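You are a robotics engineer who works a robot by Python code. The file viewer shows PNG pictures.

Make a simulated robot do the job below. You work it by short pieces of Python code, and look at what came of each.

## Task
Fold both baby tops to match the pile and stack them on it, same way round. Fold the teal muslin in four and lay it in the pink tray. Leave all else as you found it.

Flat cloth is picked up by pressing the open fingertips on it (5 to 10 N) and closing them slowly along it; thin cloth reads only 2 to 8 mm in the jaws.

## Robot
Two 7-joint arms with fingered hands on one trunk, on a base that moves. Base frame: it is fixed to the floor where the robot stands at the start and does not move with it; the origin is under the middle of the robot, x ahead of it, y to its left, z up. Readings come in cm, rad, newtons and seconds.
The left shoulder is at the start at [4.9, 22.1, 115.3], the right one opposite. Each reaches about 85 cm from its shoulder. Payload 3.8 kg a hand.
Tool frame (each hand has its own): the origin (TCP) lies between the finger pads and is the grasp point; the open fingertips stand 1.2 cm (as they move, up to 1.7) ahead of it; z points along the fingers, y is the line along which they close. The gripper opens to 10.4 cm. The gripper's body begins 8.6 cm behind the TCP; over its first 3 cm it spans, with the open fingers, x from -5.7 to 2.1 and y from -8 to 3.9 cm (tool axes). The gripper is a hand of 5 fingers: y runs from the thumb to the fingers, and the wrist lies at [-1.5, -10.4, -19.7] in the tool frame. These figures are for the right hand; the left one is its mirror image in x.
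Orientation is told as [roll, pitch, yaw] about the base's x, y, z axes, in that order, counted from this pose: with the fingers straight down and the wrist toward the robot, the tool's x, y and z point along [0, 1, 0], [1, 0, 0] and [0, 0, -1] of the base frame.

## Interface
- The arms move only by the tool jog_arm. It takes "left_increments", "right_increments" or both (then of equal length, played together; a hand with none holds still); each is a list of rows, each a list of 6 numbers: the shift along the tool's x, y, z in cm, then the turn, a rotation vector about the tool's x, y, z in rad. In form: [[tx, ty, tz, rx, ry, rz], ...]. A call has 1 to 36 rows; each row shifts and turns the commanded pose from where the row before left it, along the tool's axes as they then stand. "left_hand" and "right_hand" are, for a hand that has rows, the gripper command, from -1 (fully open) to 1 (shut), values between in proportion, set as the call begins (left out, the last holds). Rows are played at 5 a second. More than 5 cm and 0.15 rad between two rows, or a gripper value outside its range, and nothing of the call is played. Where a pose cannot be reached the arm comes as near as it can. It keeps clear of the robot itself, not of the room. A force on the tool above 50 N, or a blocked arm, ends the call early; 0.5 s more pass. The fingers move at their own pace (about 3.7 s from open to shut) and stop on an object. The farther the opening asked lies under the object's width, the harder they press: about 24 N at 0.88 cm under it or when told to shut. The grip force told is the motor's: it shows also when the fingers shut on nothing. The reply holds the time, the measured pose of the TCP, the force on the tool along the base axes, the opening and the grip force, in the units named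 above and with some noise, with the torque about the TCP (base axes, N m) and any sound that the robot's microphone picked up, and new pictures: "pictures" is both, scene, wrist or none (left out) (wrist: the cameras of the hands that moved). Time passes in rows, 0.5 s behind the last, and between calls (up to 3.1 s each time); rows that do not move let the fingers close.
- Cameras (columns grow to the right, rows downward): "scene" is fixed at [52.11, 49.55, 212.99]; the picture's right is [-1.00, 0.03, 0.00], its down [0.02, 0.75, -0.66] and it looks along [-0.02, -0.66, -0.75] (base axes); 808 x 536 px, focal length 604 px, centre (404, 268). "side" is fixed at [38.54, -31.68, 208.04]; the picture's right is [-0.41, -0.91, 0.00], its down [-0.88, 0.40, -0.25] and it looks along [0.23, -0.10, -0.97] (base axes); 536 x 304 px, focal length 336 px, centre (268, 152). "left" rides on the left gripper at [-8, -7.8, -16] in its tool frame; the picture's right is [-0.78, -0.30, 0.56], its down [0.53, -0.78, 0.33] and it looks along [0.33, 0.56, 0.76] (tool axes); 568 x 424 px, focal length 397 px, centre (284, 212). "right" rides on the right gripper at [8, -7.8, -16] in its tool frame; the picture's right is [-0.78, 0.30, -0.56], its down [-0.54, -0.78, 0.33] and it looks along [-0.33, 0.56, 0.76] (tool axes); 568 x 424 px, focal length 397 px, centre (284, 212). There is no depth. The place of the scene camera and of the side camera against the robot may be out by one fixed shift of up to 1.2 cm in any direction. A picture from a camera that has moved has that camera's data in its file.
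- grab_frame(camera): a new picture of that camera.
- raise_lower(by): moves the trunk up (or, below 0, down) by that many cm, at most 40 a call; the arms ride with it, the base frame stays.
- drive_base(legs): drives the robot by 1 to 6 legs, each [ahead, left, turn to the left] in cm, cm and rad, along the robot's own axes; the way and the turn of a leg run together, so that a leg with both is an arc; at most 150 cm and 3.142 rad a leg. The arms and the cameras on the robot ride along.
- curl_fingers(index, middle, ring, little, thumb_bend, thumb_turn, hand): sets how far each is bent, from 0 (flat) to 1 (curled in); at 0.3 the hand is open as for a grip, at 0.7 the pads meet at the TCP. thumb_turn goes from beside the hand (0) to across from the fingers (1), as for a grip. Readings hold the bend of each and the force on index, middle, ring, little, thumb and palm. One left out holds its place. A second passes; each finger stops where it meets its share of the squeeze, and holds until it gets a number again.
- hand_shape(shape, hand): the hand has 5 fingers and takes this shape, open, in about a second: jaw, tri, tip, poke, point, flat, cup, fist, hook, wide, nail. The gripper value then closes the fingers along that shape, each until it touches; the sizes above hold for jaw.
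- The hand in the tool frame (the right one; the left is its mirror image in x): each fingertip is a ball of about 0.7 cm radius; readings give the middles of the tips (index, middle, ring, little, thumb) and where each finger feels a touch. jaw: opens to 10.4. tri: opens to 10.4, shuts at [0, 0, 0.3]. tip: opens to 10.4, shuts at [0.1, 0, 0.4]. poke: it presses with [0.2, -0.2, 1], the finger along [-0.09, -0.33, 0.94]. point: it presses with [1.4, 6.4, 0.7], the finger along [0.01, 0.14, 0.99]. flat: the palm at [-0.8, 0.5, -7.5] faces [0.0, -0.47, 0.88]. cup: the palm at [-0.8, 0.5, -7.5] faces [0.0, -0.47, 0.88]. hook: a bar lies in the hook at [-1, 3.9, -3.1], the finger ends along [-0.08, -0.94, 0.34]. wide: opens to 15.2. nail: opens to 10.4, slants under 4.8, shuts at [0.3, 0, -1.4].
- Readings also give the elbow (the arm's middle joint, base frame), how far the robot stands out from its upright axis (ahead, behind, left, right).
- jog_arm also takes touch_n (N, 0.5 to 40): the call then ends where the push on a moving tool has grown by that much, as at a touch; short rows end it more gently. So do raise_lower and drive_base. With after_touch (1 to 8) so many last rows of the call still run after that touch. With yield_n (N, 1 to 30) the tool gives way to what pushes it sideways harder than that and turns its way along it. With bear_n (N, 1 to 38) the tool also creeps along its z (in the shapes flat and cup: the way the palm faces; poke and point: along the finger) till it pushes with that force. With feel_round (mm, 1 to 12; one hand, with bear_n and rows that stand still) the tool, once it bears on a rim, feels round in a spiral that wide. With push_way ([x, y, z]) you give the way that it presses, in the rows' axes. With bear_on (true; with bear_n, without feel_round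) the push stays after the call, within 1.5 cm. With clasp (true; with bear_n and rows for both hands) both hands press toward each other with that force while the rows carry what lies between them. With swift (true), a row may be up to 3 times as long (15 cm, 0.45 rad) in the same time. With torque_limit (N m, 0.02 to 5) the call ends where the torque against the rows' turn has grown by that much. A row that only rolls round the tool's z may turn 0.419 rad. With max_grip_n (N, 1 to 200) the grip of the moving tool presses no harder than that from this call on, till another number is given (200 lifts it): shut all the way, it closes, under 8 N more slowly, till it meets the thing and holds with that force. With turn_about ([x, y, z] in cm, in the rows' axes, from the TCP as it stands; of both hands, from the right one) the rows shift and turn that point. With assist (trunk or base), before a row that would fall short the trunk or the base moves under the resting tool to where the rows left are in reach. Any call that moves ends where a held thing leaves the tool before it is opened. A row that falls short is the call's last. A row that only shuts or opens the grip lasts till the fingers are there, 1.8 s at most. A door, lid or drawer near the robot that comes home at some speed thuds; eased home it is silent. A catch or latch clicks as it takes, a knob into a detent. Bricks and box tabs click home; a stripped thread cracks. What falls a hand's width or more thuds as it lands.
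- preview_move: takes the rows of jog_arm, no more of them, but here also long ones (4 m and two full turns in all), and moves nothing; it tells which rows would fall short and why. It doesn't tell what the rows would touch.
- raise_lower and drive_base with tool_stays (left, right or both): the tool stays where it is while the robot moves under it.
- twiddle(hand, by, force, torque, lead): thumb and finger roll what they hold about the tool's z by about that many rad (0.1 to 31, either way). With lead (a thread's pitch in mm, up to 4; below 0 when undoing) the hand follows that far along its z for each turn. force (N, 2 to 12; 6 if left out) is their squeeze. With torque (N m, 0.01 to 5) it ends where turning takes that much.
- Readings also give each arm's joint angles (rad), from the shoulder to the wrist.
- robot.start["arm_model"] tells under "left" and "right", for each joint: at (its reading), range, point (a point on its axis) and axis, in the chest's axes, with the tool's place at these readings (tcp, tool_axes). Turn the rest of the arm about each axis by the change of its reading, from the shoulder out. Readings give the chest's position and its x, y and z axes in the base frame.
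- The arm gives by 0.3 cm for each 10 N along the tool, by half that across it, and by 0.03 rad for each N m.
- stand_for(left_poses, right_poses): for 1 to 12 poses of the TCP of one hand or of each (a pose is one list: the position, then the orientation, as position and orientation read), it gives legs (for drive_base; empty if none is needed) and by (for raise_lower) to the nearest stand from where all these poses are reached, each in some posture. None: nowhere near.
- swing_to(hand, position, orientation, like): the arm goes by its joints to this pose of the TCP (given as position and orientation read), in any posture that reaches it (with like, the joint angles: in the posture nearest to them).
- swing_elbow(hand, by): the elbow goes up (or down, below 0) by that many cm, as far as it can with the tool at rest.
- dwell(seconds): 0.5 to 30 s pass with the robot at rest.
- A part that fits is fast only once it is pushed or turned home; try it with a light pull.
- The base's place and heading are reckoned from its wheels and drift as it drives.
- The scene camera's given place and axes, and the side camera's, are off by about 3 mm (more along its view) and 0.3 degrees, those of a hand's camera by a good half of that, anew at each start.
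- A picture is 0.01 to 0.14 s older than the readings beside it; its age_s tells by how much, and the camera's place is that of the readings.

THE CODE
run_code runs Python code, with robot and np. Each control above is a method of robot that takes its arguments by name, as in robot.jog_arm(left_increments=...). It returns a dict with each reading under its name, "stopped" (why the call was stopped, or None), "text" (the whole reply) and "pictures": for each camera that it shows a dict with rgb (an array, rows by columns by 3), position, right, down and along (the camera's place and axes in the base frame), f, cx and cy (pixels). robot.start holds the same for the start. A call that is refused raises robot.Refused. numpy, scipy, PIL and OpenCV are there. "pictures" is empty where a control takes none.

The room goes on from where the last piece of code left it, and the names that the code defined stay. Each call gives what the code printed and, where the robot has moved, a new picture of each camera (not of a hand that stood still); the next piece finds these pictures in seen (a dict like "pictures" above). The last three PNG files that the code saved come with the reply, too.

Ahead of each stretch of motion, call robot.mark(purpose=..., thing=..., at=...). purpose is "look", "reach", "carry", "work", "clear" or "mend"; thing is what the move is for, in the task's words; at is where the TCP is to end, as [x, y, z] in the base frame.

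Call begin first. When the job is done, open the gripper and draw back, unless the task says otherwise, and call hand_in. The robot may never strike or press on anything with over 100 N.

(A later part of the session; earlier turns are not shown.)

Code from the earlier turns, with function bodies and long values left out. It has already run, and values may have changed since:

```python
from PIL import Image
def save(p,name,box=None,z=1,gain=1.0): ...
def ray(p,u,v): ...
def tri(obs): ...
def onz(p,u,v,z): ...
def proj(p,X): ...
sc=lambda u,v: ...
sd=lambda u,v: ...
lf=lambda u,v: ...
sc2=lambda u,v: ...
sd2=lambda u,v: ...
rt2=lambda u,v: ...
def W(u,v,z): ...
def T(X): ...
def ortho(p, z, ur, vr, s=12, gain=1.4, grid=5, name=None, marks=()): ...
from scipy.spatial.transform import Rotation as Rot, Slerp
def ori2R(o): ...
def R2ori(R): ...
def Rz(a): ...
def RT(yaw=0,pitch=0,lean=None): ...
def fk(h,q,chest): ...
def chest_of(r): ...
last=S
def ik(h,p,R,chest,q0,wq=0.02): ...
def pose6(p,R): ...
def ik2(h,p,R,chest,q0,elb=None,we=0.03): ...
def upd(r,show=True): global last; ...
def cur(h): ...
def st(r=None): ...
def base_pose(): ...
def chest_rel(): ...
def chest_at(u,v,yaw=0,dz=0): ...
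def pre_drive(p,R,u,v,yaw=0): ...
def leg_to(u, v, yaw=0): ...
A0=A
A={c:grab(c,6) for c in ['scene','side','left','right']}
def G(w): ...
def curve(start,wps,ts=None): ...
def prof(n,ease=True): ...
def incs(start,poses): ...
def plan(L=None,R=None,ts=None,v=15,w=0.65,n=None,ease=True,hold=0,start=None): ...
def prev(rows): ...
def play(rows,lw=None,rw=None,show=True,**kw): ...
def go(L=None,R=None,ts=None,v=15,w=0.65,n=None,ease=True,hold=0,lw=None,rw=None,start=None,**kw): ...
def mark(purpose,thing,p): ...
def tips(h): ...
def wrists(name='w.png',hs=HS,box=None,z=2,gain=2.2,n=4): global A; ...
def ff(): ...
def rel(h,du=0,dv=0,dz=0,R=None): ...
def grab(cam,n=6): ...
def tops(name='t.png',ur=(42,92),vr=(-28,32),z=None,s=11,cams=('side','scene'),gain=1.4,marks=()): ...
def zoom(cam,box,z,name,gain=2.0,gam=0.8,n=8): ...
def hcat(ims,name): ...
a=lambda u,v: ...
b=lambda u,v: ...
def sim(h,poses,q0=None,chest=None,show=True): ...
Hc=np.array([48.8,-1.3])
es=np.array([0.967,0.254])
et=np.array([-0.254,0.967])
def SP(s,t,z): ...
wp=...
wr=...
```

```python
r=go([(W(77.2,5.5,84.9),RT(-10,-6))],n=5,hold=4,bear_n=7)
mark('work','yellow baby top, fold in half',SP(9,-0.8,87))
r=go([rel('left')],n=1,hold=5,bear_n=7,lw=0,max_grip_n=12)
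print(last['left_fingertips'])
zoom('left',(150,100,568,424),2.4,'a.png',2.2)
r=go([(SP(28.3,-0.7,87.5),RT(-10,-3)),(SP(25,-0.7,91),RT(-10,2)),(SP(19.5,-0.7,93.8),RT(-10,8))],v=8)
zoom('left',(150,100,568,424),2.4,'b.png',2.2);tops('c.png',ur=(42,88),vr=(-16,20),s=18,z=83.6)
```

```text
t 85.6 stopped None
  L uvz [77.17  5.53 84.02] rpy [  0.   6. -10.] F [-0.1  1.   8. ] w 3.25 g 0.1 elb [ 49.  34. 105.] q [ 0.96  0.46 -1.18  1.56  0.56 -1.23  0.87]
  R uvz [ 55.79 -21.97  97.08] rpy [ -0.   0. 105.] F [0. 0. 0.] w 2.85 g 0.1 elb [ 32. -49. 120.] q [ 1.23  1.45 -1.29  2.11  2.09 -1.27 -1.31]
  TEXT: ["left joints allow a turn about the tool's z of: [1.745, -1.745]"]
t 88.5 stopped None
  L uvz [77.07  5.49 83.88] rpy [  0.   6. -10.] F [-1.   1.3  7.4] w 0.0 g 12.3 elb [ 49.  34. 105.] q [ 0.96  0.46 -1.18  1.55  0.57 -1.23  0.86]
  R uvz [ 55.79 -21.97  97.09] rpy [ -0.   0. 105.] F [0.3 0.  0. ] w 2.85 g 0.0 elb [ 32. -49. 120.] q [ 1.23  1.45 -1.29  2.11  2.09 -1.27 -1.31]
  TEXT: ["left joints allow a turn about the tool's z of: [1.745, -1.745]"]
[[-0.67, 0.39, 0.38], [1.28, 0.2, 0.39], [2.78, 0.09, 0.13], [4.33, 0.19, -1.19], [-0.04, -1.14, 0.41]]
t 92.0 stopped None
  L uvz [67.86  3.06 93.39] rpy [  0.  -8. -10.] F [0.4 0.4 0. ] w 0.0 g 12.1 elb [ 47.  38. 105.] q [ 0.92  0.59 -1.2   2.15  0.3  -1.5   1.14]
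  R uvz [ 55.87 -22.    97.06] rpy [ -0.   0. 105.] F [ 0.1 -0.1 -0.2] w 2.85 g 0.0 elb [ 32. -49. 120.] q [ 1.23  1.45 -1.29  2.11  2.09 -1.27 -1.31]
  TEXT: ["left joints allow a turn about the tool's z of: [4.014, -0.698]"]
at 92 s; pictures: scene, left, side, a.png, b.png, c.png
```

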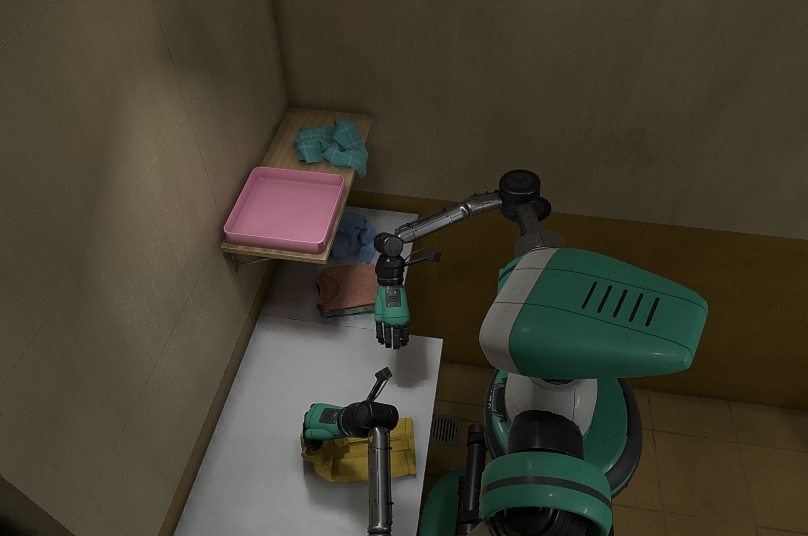

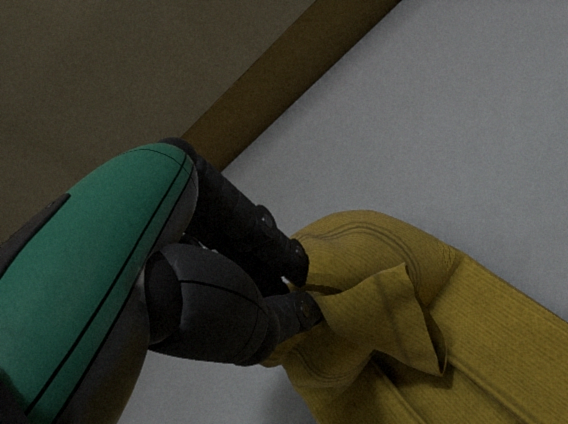

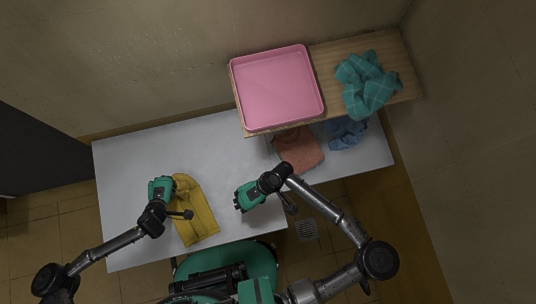

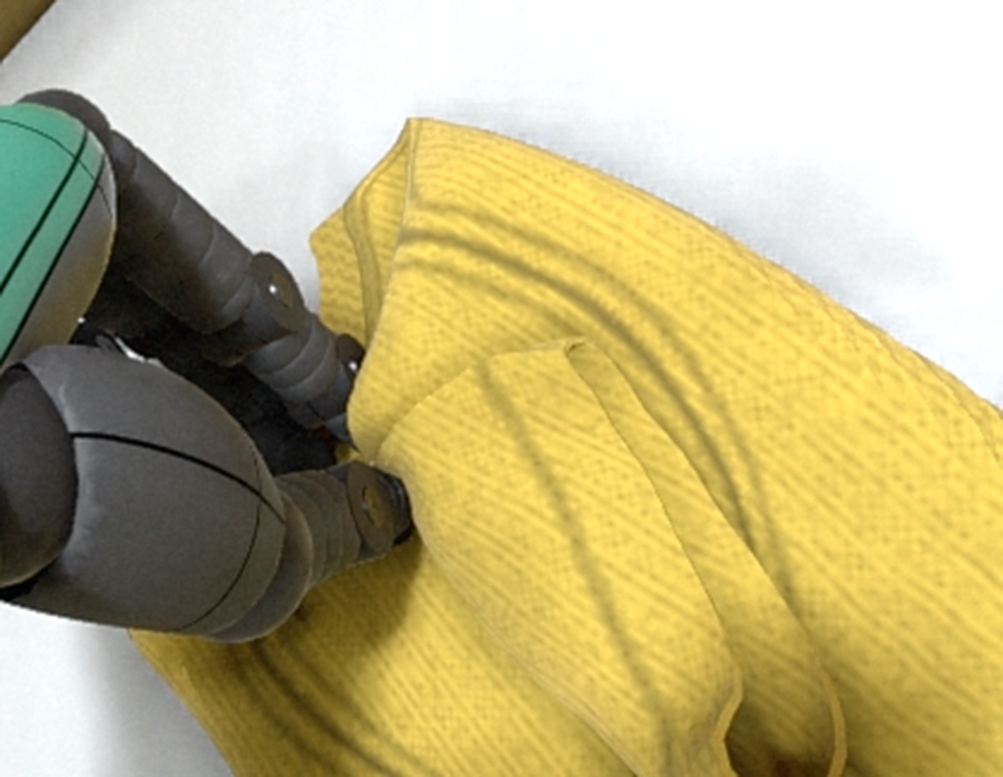

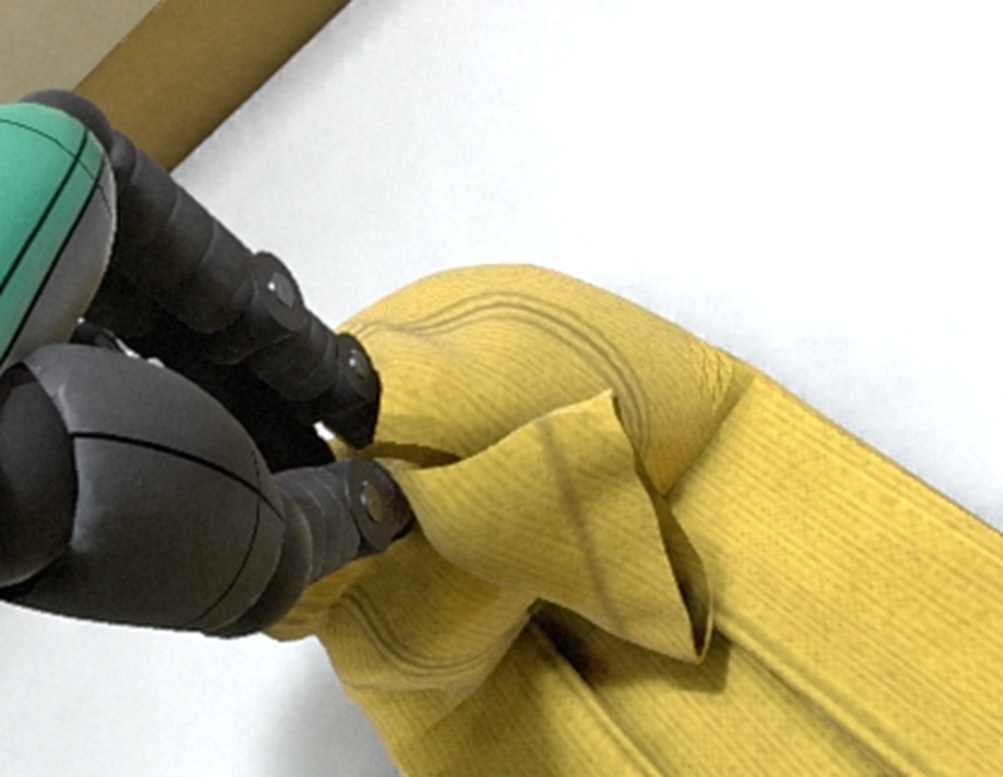

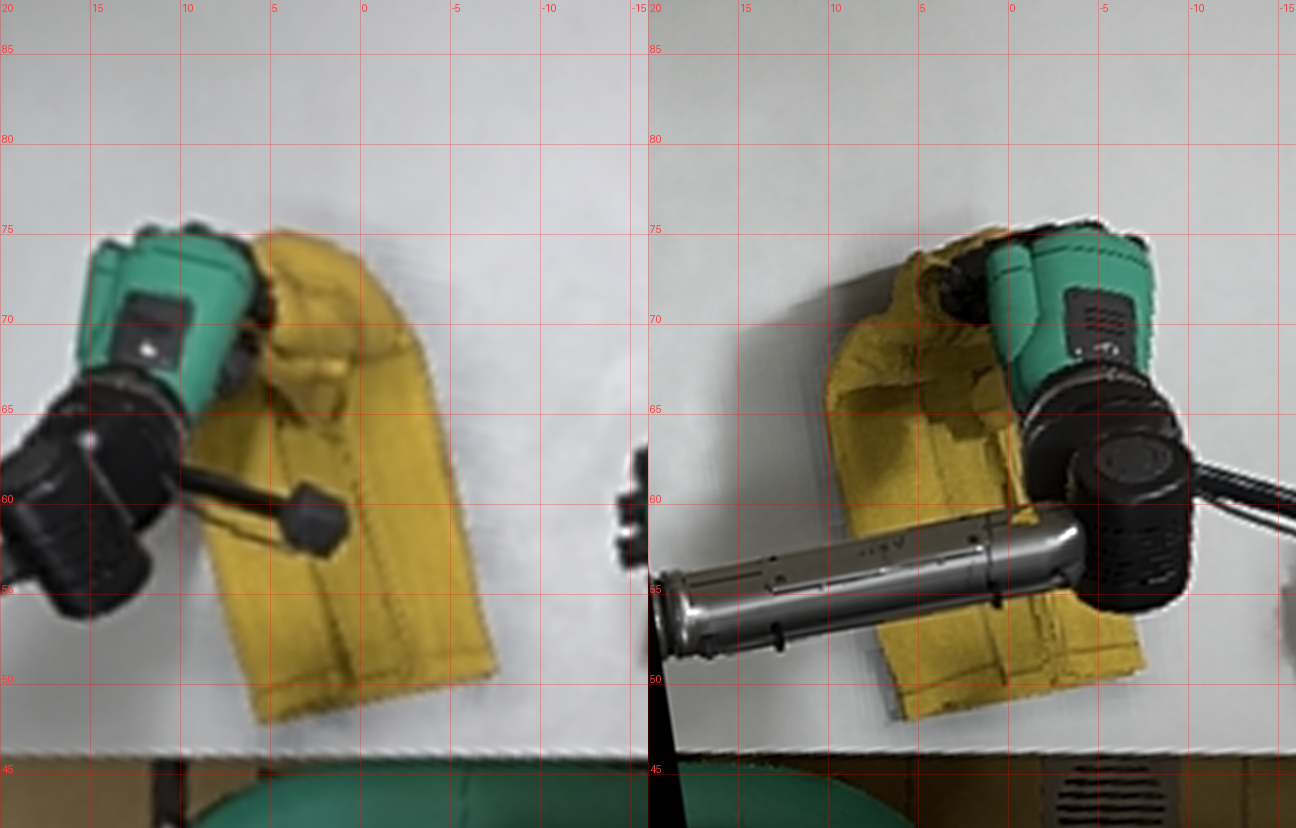

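```python
zoom('scene',(280,390,430,500),8,'a.png',1.8,n=8)
zoom('right',(200,60,568,330),3,'b.png',2.2)
zoom('side',(140,160,230,255),10,'c.png',1.6,n=8)
```

```text
at 92 s; pictures: a.png, b.png, c.png
```

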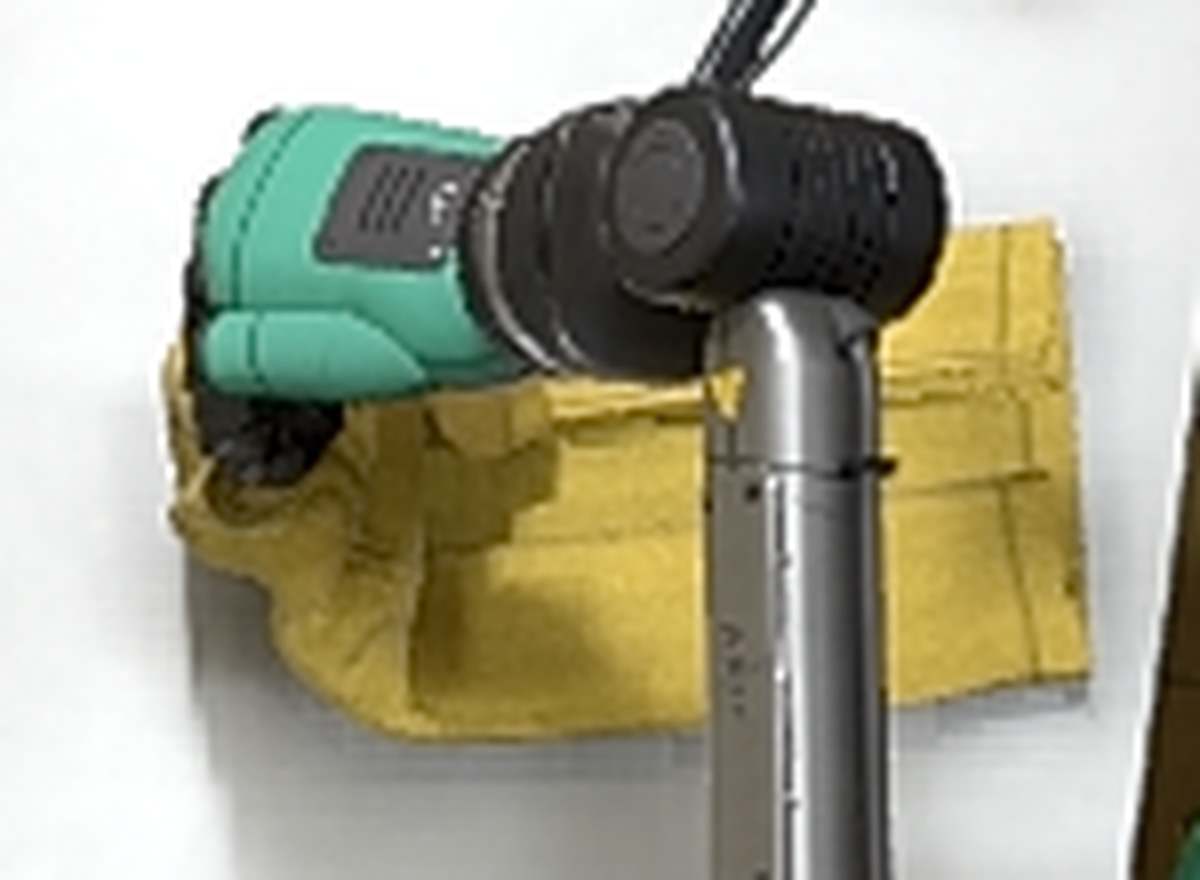

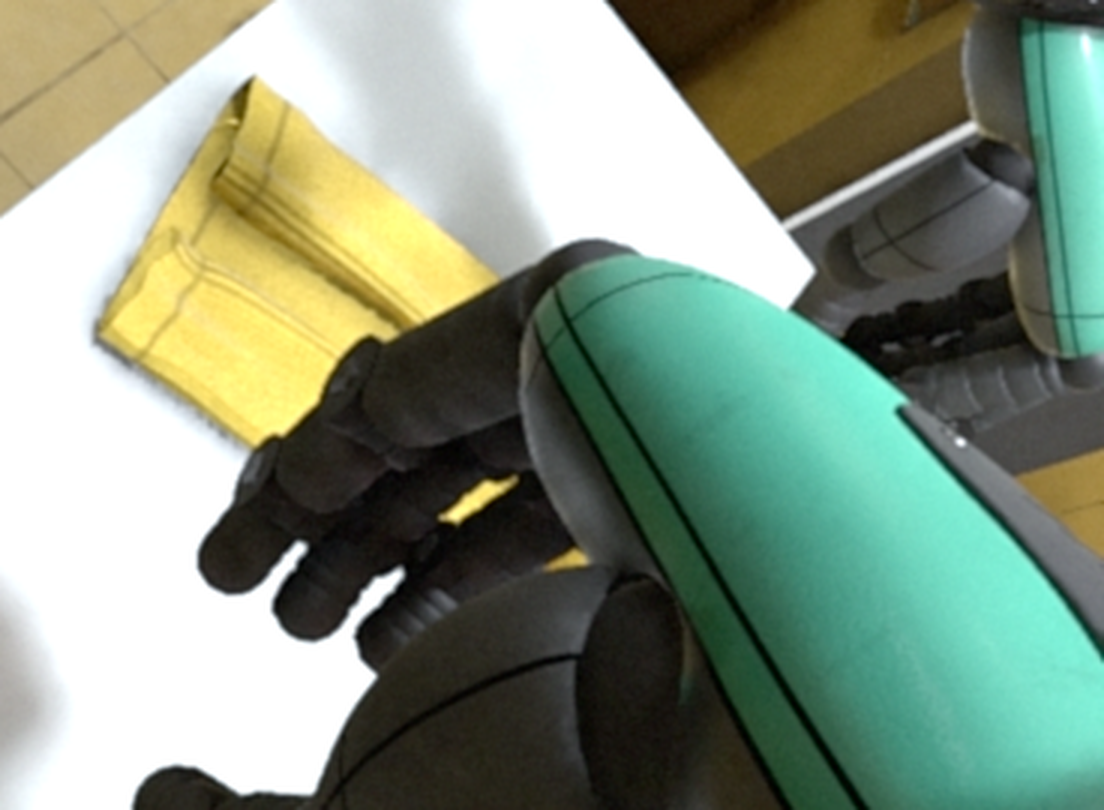

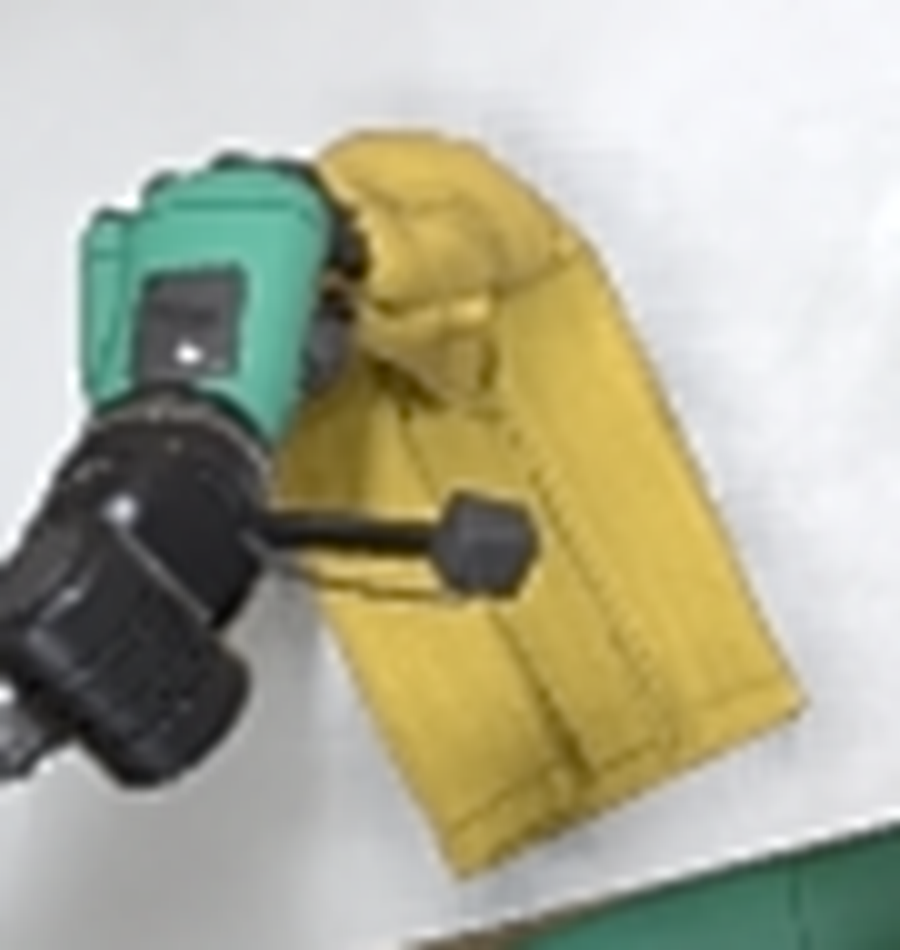

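```python
mark('mend','yellow baby top, lay the neck half back',SP(30,-0.7,85.5))
r=go([(SP(25,-0.7,91.2),RT(-10,2)),(SP(28.6,-0.7,88),RT(-10,-3)),(SP(29.6,-0.7,85.6),RT(-10,-6))],v=7)
zoom('left',(150,100,568,424),2.4,'a.png',2.2)
r=go([(SP(29.6,-0.7,85.8),RT(-10,-6)),(SP(29.8,-0.7,87),RT(-12,-4)),(SP(30,3,91),RT(-35,0))],ts=[4,6,11],n=11,lw=3.6)
zoom('left',(150,100,568,424),2.4,'b.png',2.2);tops('c.png',ur=(42,88),vr=(-16,20),s=18,z=83.6)
```

```text
t 95.4 stopped None
  L uvz [77.59  5.46 85.69] rpy [ -0.   6. -10.] F [0.1 0.2 0.2] w 0.0 g 11.8 elb [ 49.  34. 106.] q [ 0.98  0.46 -1.16  1.57  0.59 -1.26  0.85]
  R uvz [ 55.87 -22.    97.06] rpy [ -0.   0. 105.] F [ 0.3 -0.1  0. ] w 2.85 g 0.1 elb [ 32. -49. 120.] q [ 1.23  1.45 -1.28  2.11  2.09 -1.27 -1.31]
  TEXT: ["left joints allow a turn about the tool's z of: [1.745, -1.745]"]
t 99.0 stopped None
  L uvz [77.12  9.25 90.98] rpy [  0.   0. -35.] F [ 0.2 -0.1  0.3] w 3.53 g 0.1 elb [ 47.  41. 109.] q [ 1.02  0.7  -1.1   1.73  0.91 -1.06  0.34]
  R uvz [ 55.87 -21.99  97.05] rpy [ -0.   0. 105.] F [0.2 0.3 0. ] w 2.85 g 0.0 elb [ 32. -49. 120.] q [ 1.23  1.45 -1.29  2.1   2.09 -1.27 -1.31]
  TEXT: ["left joints allow a turn about the tool's z of: [1.92, -2.967]"]
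at 99 s; pictures: scene, left, side, a.png, b.png, c.png
```

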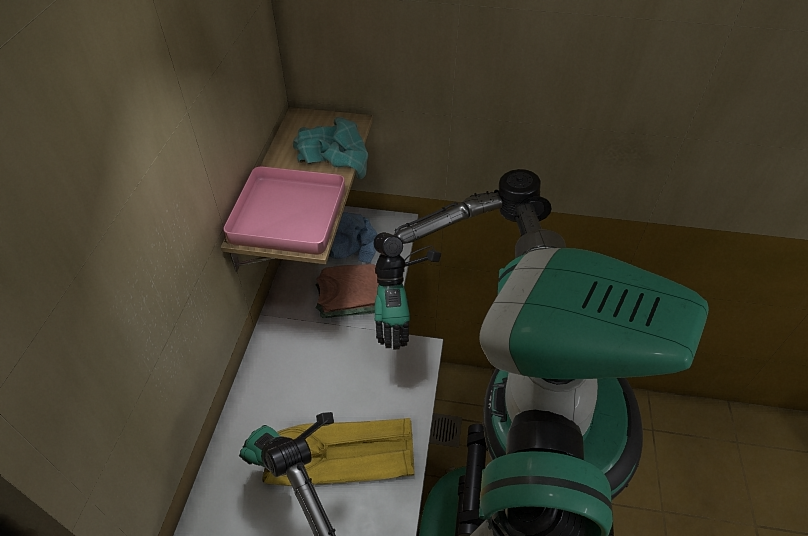

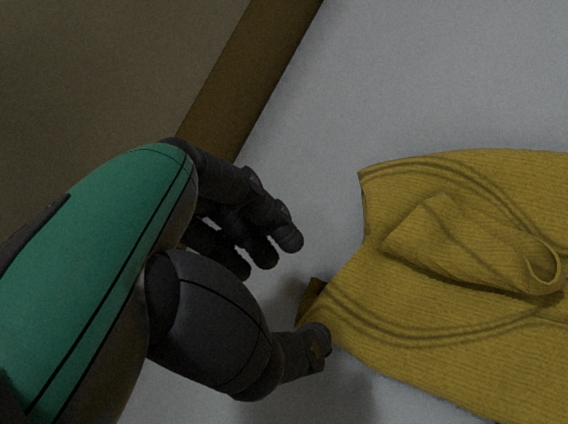

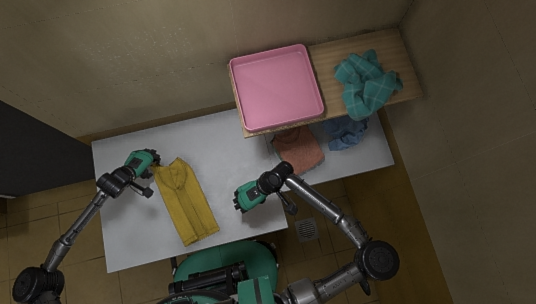

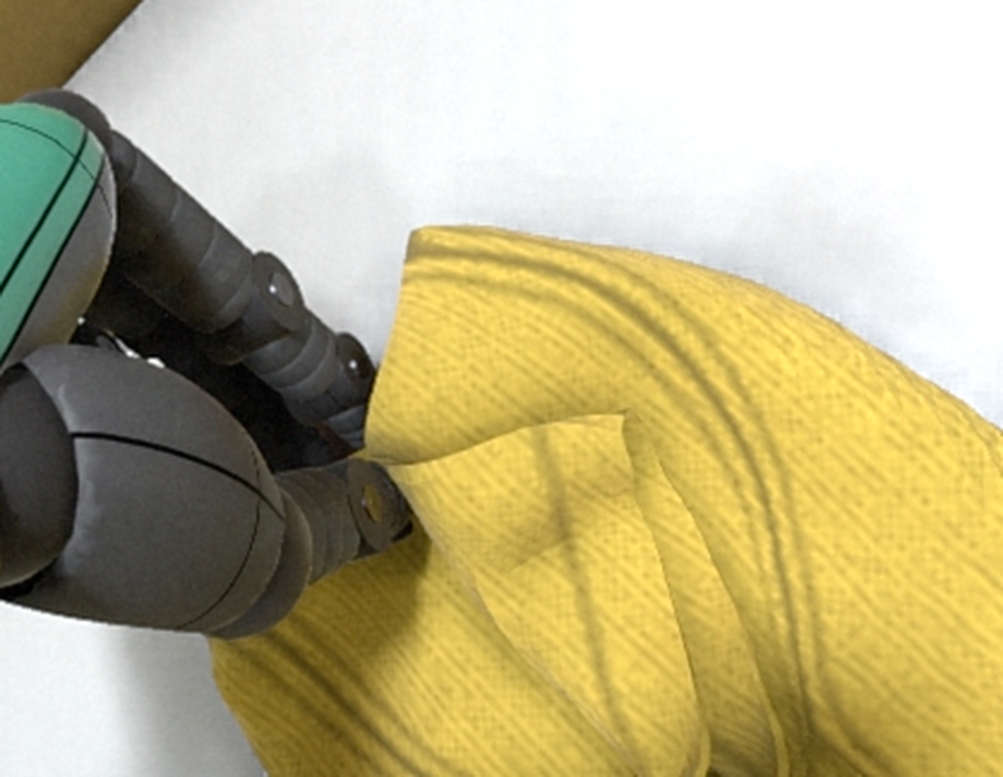

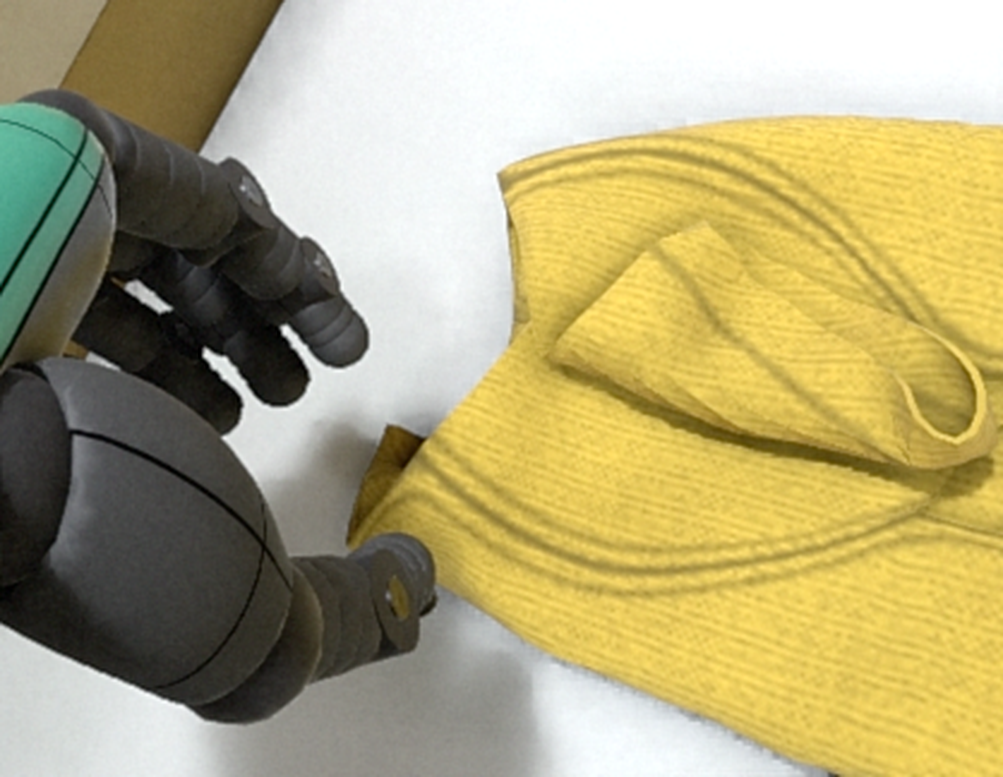

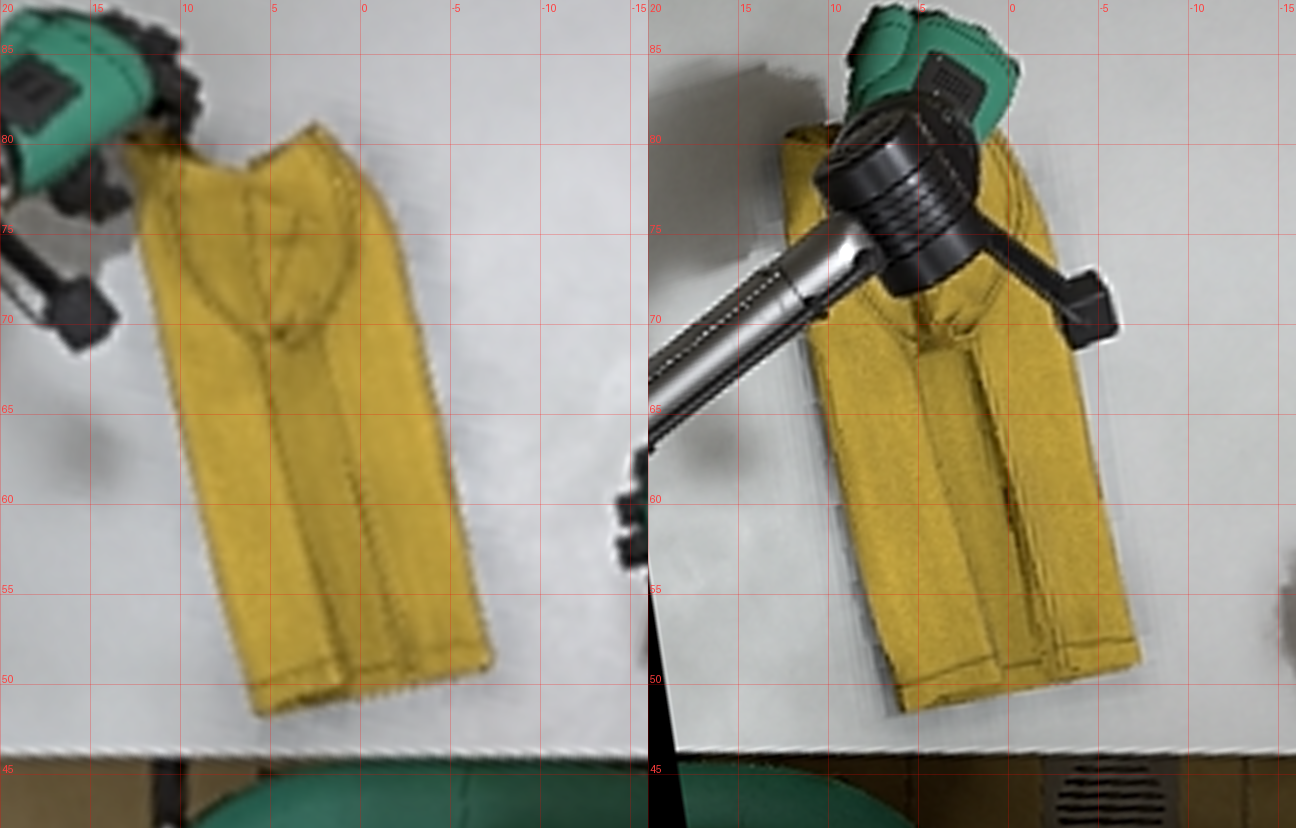

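```python
zoom('left',(270,130,568,424),3.6,'a.png',2.0,n=12)
ortho(A['left'],84,(64,86),(-6,18),36,2.2,grid=2,name='b.png')
Hc=np.array([49.6,-0.7]);ang=np.radians(14);es=np.array([np.cos(ang),np.sin(ang)]);et=np.array([-es[1],es[0]])
def lean(a,d=es): return (a*d[0],a*d[1])
wl=[(SP(27,6.2,88),RT(-76,12)),(SP(27,6.2,84.5),RT(-76,12)),(SP(24,5.5,91),RT(-76,20,lean(8))),(SP(17,5.5,94),RT(-76,20,lean(18))),(SP(11,5.5,91),RT(-76,20,lean(28))),(SP(7.5,5.5,87),RT(-76,20,lean(35)))]
wr=[(SP(27,-6.2,88),RT(104,12)),(SP(27,-6.2,84.5),RT(104,12)),(SP(24,-5.5,91),RT(104,20,lean(8))),(SP(17,-5.5,94),RT(104,20,lean(18))),(SP(11,-5.5,91),RT(104,20,lean(28))),(SP(7.5,-5.5,87),RT(104,20,lean(35)))]
sim('left',wl);sim('right',wr)
prev(plan(wl,wr))
```

```text
[74. 12. 88.] q [ 0.74  0.7  -0.76  1.54  1.57 -1.06 -0.93] err 0.0 elb [ 43.  41. 104.] wr [ 72.  26. 105.]
[74. 12. 84.] q [ 0.68  0.65 -0.74  1.47  1.55 -1.05 -1.01] err 0.0 elb [ 42.  40. 103.] wr [ 72.  26. 102.]
[72. 10. 91.] q [ 0.51  0.75 -0.57  1.8   1.53 -0.96 -0.98] err 0.0 elb [ 39.  43. 102.] wr [ 67.  26. 106.]
[65.  9. 94.] q [ 0.39  0.99 -0.62  2.2   1.33 -0.73 -0.77] err 0.0 elb [ 35.  47. 106.] wr [ 58.  24. 109.]
[59.  7. 91.] q [ 0.25  1.13 -0.79  2.39  0.8  -0.47 -0.5 ] err 0.0 elb [ 31.  49. 108.] wr [ 49.  22. 105.]
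[56.  6. 87.] q [ 0.13  1.12 -0.92  2.4   0.19 -0.36 -0.19] err 0.0 elb [ 29.  49. 107.] wr [ 44.  21. 100.]
[77. -0. 88.] q [ 1.12  0.28 -1.03  0.87  1.8  -1.37 -1.47] err 0.0 elb [ 52. -26. 109.] wr [ 82. -14. 105.]
[77. -0. 84.] q [ 1.08  0.22 -1.    0.75  1.76 -1.36 -1.56] err 0.0 elb [ 52. -24. 108.] wr [ 82. -14. 102.]
[74. -0. 91.] q [ 0.94  0.45 -0.86  1.24  1.82 -1.3  -1.46] err 0.0 elb [ 48. -31. 105.] wr [ 78. -16. 106.]
[67. -2. 94.] q [ 0.69  0.69 -0.73  1.76  1.76 -1.17 -1.4 ] err 0.0 elb [ 42. -37. 104.] wr [ 68. -19. 109.]
[62. -3. 91.] q [ 0.31  0.8  -0.54  2.03  1.66 -1.04 -1.56] err 0.0 elb [ 34. -40. 102.] wr [ 60. -21. 105.]
[58. -4. 87.] q [ 0.02  0.8  -0.42  2.1   1.62 -0.94 -1.81] err 0.0 elb [ 28. -40. 100.] wr [ 55. -22. 100.]
preview 96 rows: every row is in reach
left fingertips at the last pose, as now bent (base frame): [[55.2, -6.2, 87.1], [56.6, -6.1, 88.1], [57.8, -6.0, 89.3], [58.2, -5.7, 91.2], [56.3, -1.3, 86.1]]
right fingertips at the last pose, as now bent (base frame): [[55.6, -12.5, 87.0], [57.0, -12.5, 88.1], [58.2, -12.4, 89.2], [58.7, -12.7, 91.1], [57.2, -16.7, 86.2]]
at 99 s; pictures: scene, side, a.png, b.png
```

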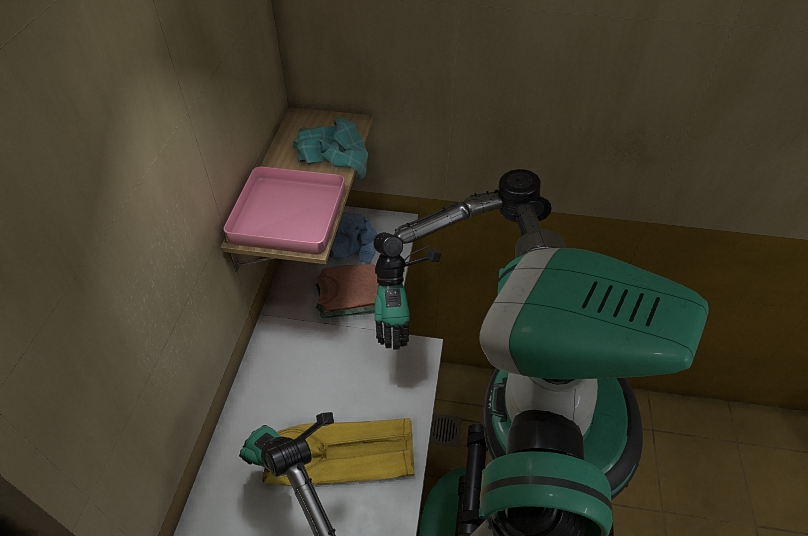

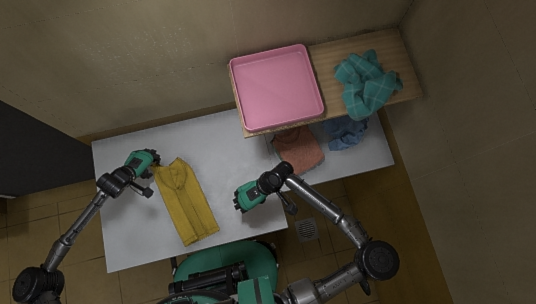

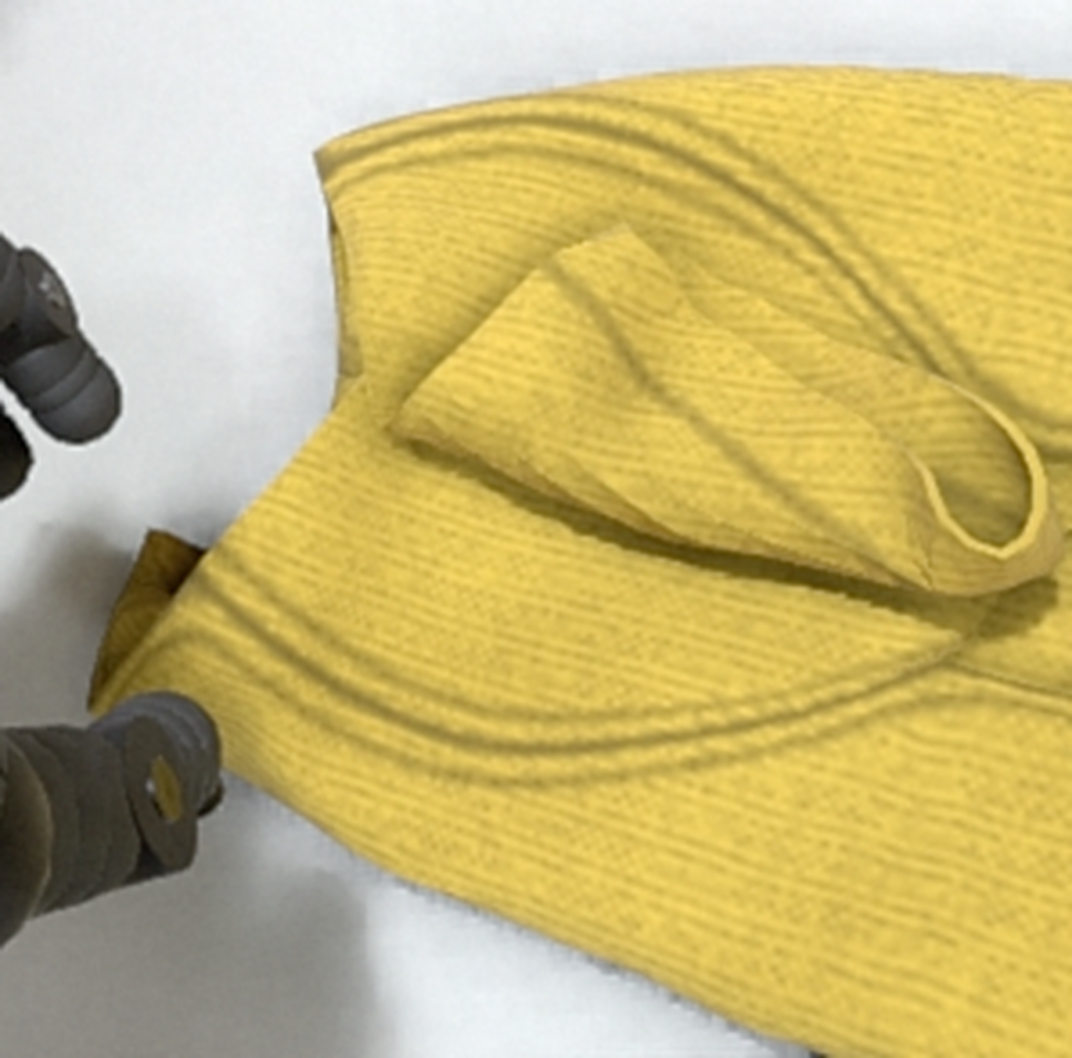

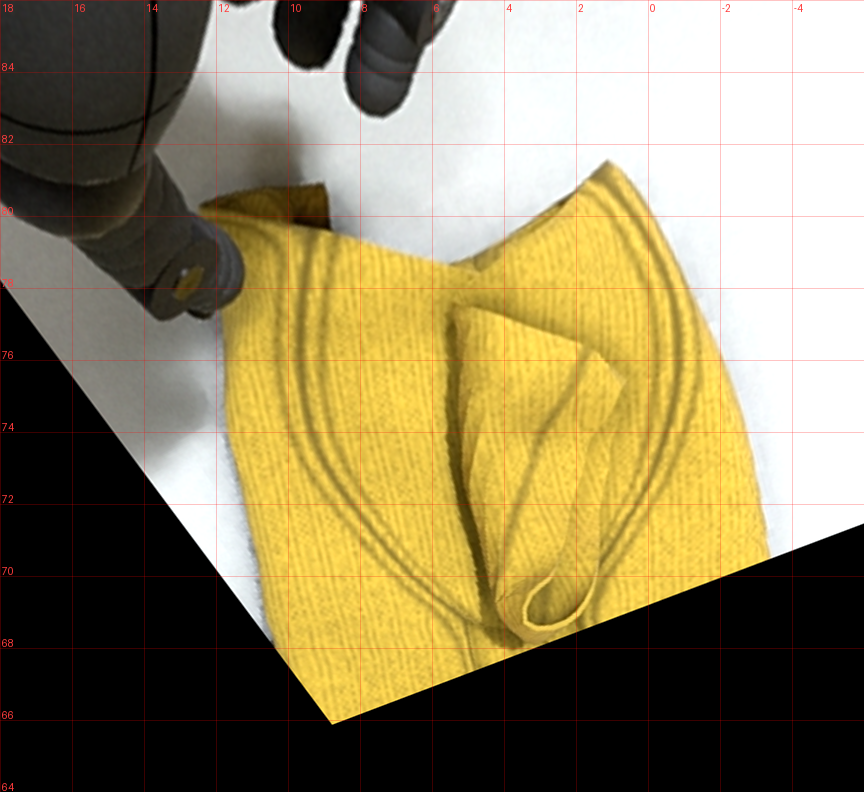

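```python
mark('reach','yellow baby top, both side folds below the shoulders',SP(26.3,5,84.3))
rows=plan([(SP(28,5,90.5),RT(-55,4)),(SP(26.3,5.2,87.3),RT(-76,8))],[(W(67,-12,94),RT(104,4)),(SP(26.3,-6.4,87.3),RT(104,8))],v=13)
if 'every row' in prev(rows)['text']:
    r=play(rows,lw=3.0,rw=3.0)
    A['left']=grab('left');A['right']=grab('right')
    hcat([ortho(A['left'],83.8,(62,86),(-6,18),28,2.2,grid=2,marks=tips('left')),ortho(A['right'],83.8,(62,86),(-8,16),28,2.2,grid=2,marks=tips('right'))],'b.png')
```

```text
preview 16 rows: every row is in reach
left fingertips at the last pose, as now bent (base frame): [[74.1, -5.4, 87.3], [75.8, -5.3, 87.3], [77.5, -5.1, 87.6], [79.0, -5.0, 88.9], [74.4, -0.3, 86.7]]
right fingertips at the last pose, as now bent (base frame): [[74.5, -12.1, 87.3], [76.2, -12.1, 87.4], [77.9, -11.9, 87.6], [79.3, -11.9, 88.9], [75.4, -16.6, 86.8]]
t 101.0 stopped stopped in row 9 (right hand): the arm was blocked; the commanded pose is now the measured one
  L uvz [75.87 10.85 90.66] rpy [  0.  -3. -51.] F [ 0.  -0.3 -0.1] w 3.1 g 0.0 elb [ 45.  43. 109.] q [ 0.98  0.79 -1.07  1.73  1.19 -0.92 -0.1 ]
  R uvz [ 65.01 -13.79  94.67] rpy [  0.  -3. 104.] F [ 0.  -0.1  0. ] w 2.85 g 0.1 elb [ 43. -44. 115.] q [ 1.23  1.01 -1.29  1.76  2.   -1.26 -1.23]
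  TEXT: ["left joints allow a turn about the tool's z of: [2.618, -1.92]", "right joints allow a turn about the tool's z of: [3.491, -2.269]", 'the right wrist leant on something, up to 15 N', 'stops so far: 1', 'stopped in row 9 (right hand): the arm was blocked; the commanded pose is now the measured one']
at 101 s; pictures: scene, right, left, side, b.png
```

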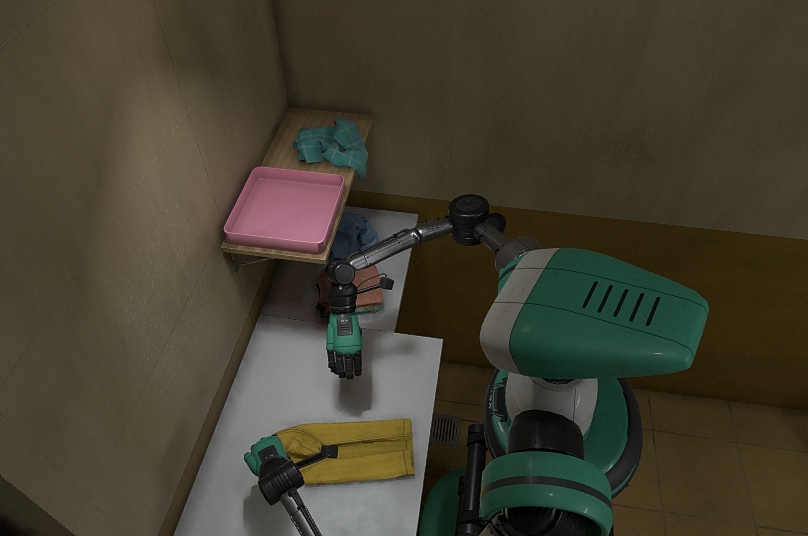

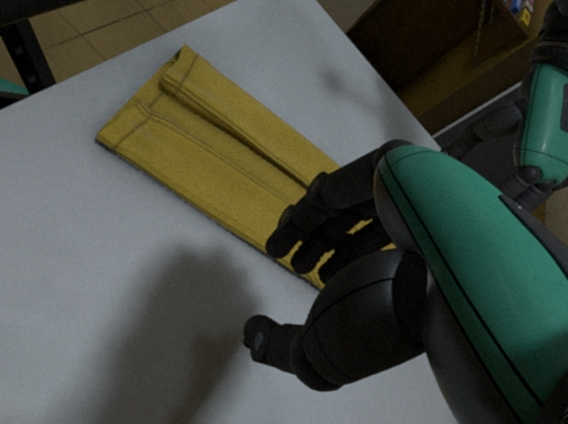

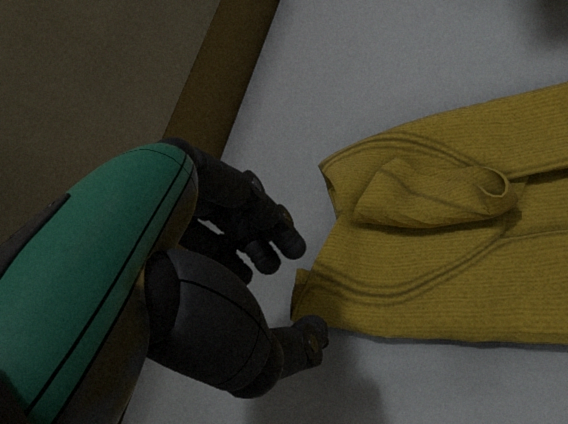

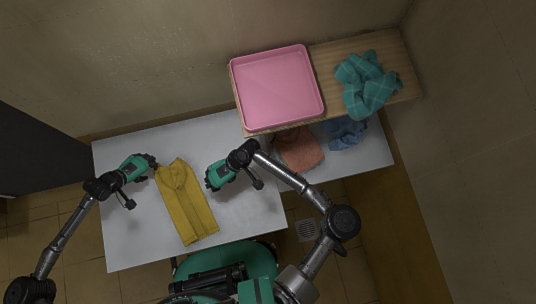

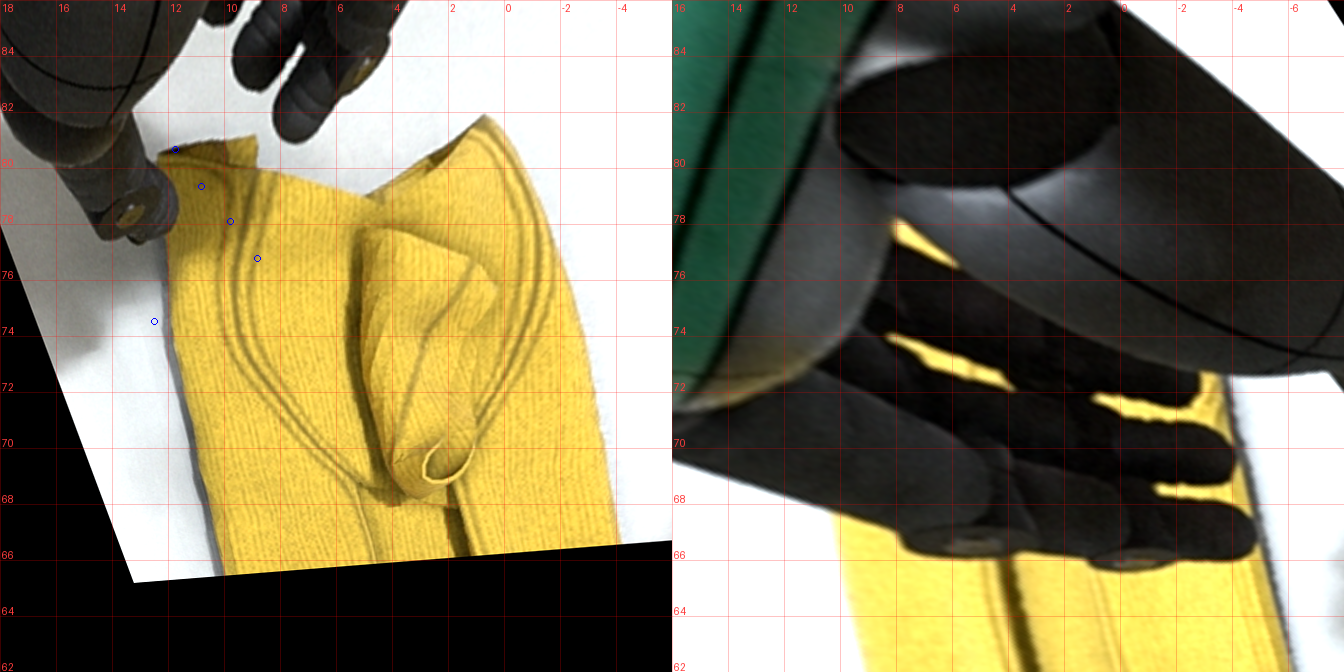

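```python
A['side']=grab('side');A['scene']=grab('scene')
def crop(p,box,z,g=1.4):
    im=Image.fromarray(np.clip(p['rgb']*g,0,255).astype(np.uint8)).crop(box);return im.resize((int(im.width*z),int(im.height*z)),Image.LANCZOS)
hcat([crop(A0['side'],(215,30,425,190),3),crop(A['side'],(215,30,425,190),3)],'a.png')
print('tray diff',np.abs(A0['side']['rgb'][40:120,228:330]-A['side']['rgb'][40:120,228:330]).mean())
BOX={'shelf':([71.6,-80,115.2],[98,-23.7,117.6]),'tray':([72.2,-47,117.4],[94.5,-24.6,121.6]),
'bracketL':([80,-31,101],[98,-26,115.2]),'bracketR':([80,-74,101],[98,-69,115.2]),
'wall':([95.3,-100,0],[120,36,250]),'rwall':([-50,-100,0],[120,-77.5,250]),
'table':([46,-31.8,79],[96,34,82.9]),'stable':([58.6,-77,79],[96,-31.8,82.9])}
def bd(x,b):
    lo,hi=np.array(b[0]),np.array(b[1]);d=np.maximum(np.maximum(lo-x,x-hi),0);n=np.linalg.norm(d)
    return n if n>0 else -np.min(np.minimum(x-lo,hi-x))
def spheres(h,q,chest):
    p,R,P=fk(h,q,chest);m=1 if h=='right' else -1
    t=lambda x,y,z:p+R@np.array([m*x,y,z])
    S_=[('elbow',P[3],7),('wrist',P[5],5.8),('flange',t(-1.5,-6.3,-14.3),4.6),('palm',t(-1.6,-2.5,-10),4.4),('knuck',t(-3.8,2,-6),2.3),('knuck',t(0.4,2,-6),2.3),('thumb',t(0,-3.8,-6),2.2),('cam',t(8.3,-8.3,-16.8),3.0),('cam',t(4,-8,-17),2)]
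    S_+=[('fore',P[3]+(P[5]-P[3])*k,3.8) for k in (.25,.45,.65,.85)]+[('upper',P[1]+(P[3]-P[1])*k,5) for k in (.4,.7)]
    return S_
def clear(rows,chest=None,step=2,start=None,q0=None,skip=()):
    chest=chest or chest_of(last);ok=True;out={}
    for h,a in rows.items():
        p,R=start[h] if start else cur(h);q=np.array(q0[h] if q0 else last[h+'_joint angles']);worst={};emax=0
        for i,x in enumerate(a):
            p=p+R@np.array(x[:3]);R=R@Rot.from_rotvec(x[3:]).as_matrix()
            if i%step and i!=len(a)-1: continue
            q,e=ik(h,p,R,chest,q,0.05);emax=max(emax,e)
            for n_,c,r_ in spheres(h,q,chest):
                for bn,b in BOX.items():
                    if bn in skip: continue
                    d=bd(T(c),b)-r_
                    if d<worst.get(bn,(99,))[0]: worst[bn]=(round(d,1),n_,i)
        w={k:v for k,v in worst.items() if v[0]<4}
        print(' clearance',h,w,'ikerr',round(emax,2));out[h]=q
        if any(v[0]<0.5 for v in w.values()): ok=False
    clear.q=out
    return ok
print([(n_,T(c).round(1),round(bd(T(c),BOX['shelf'])-r_,1)) for n_,c,r_ in spheres('right',last['right_joint angles'],chest_of(last))[:4]])
def safe(rows,**k):
    a=clear(rows,**k);b='every row' in prev(rows)['text'];return a and b
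rows=plan([(SP(27,5.2,89.5),RT(-62,5)),(SP(26.3,5.2,87.3),RT(-76,8))],[(W(65,-6,91),RT(104,4)),(SP(26.3,-6.4,87.3),RT(104,8))],v=12)
print(safe(rows))
```

```text
tray diff 1.9942555147058822
[('elbow', array([ 42.7, -43.7, 115.4]), np.float64(21.9)), ('wrist', array([ 69.4, -24.5, 113.9]), np.float64(-3.3)), ('flange', array([ 68.3, -20.2, 108.7]), np.float64(3.5)), ('palm', array([ 67.4, -16.3, 104.6]), np.float64(9.2))]
 clearance left {} ikerr 0.0
 clearance right {'shelf': (np.float64(-3.1), 'wrist', 0), 'tray': (np.float64(-1.1), 'wrist', 0)} ikerr 0.0
preview 18 rows: every row is in reach
left fingertips at the last pose, as now bent (base frame): [[74.1, -5.0, 87.2], [75.8, -5.0, 87.2], [77.4, -4.9, 87.5], [79.0, -4.8, 88.8], [74.4, -0.7, 86.7]]
right fingertips at the last pose, as now bent (base frame): [[74.6, -12.3, 87.2], [76.3, -12.2, 87.3], [78.0, -12.0, 87.5], [79.4, -12.0, 88.8], [75.5, -16.7, 86.7]]
False
at 101 s; pictures: scene, side, a.png
```

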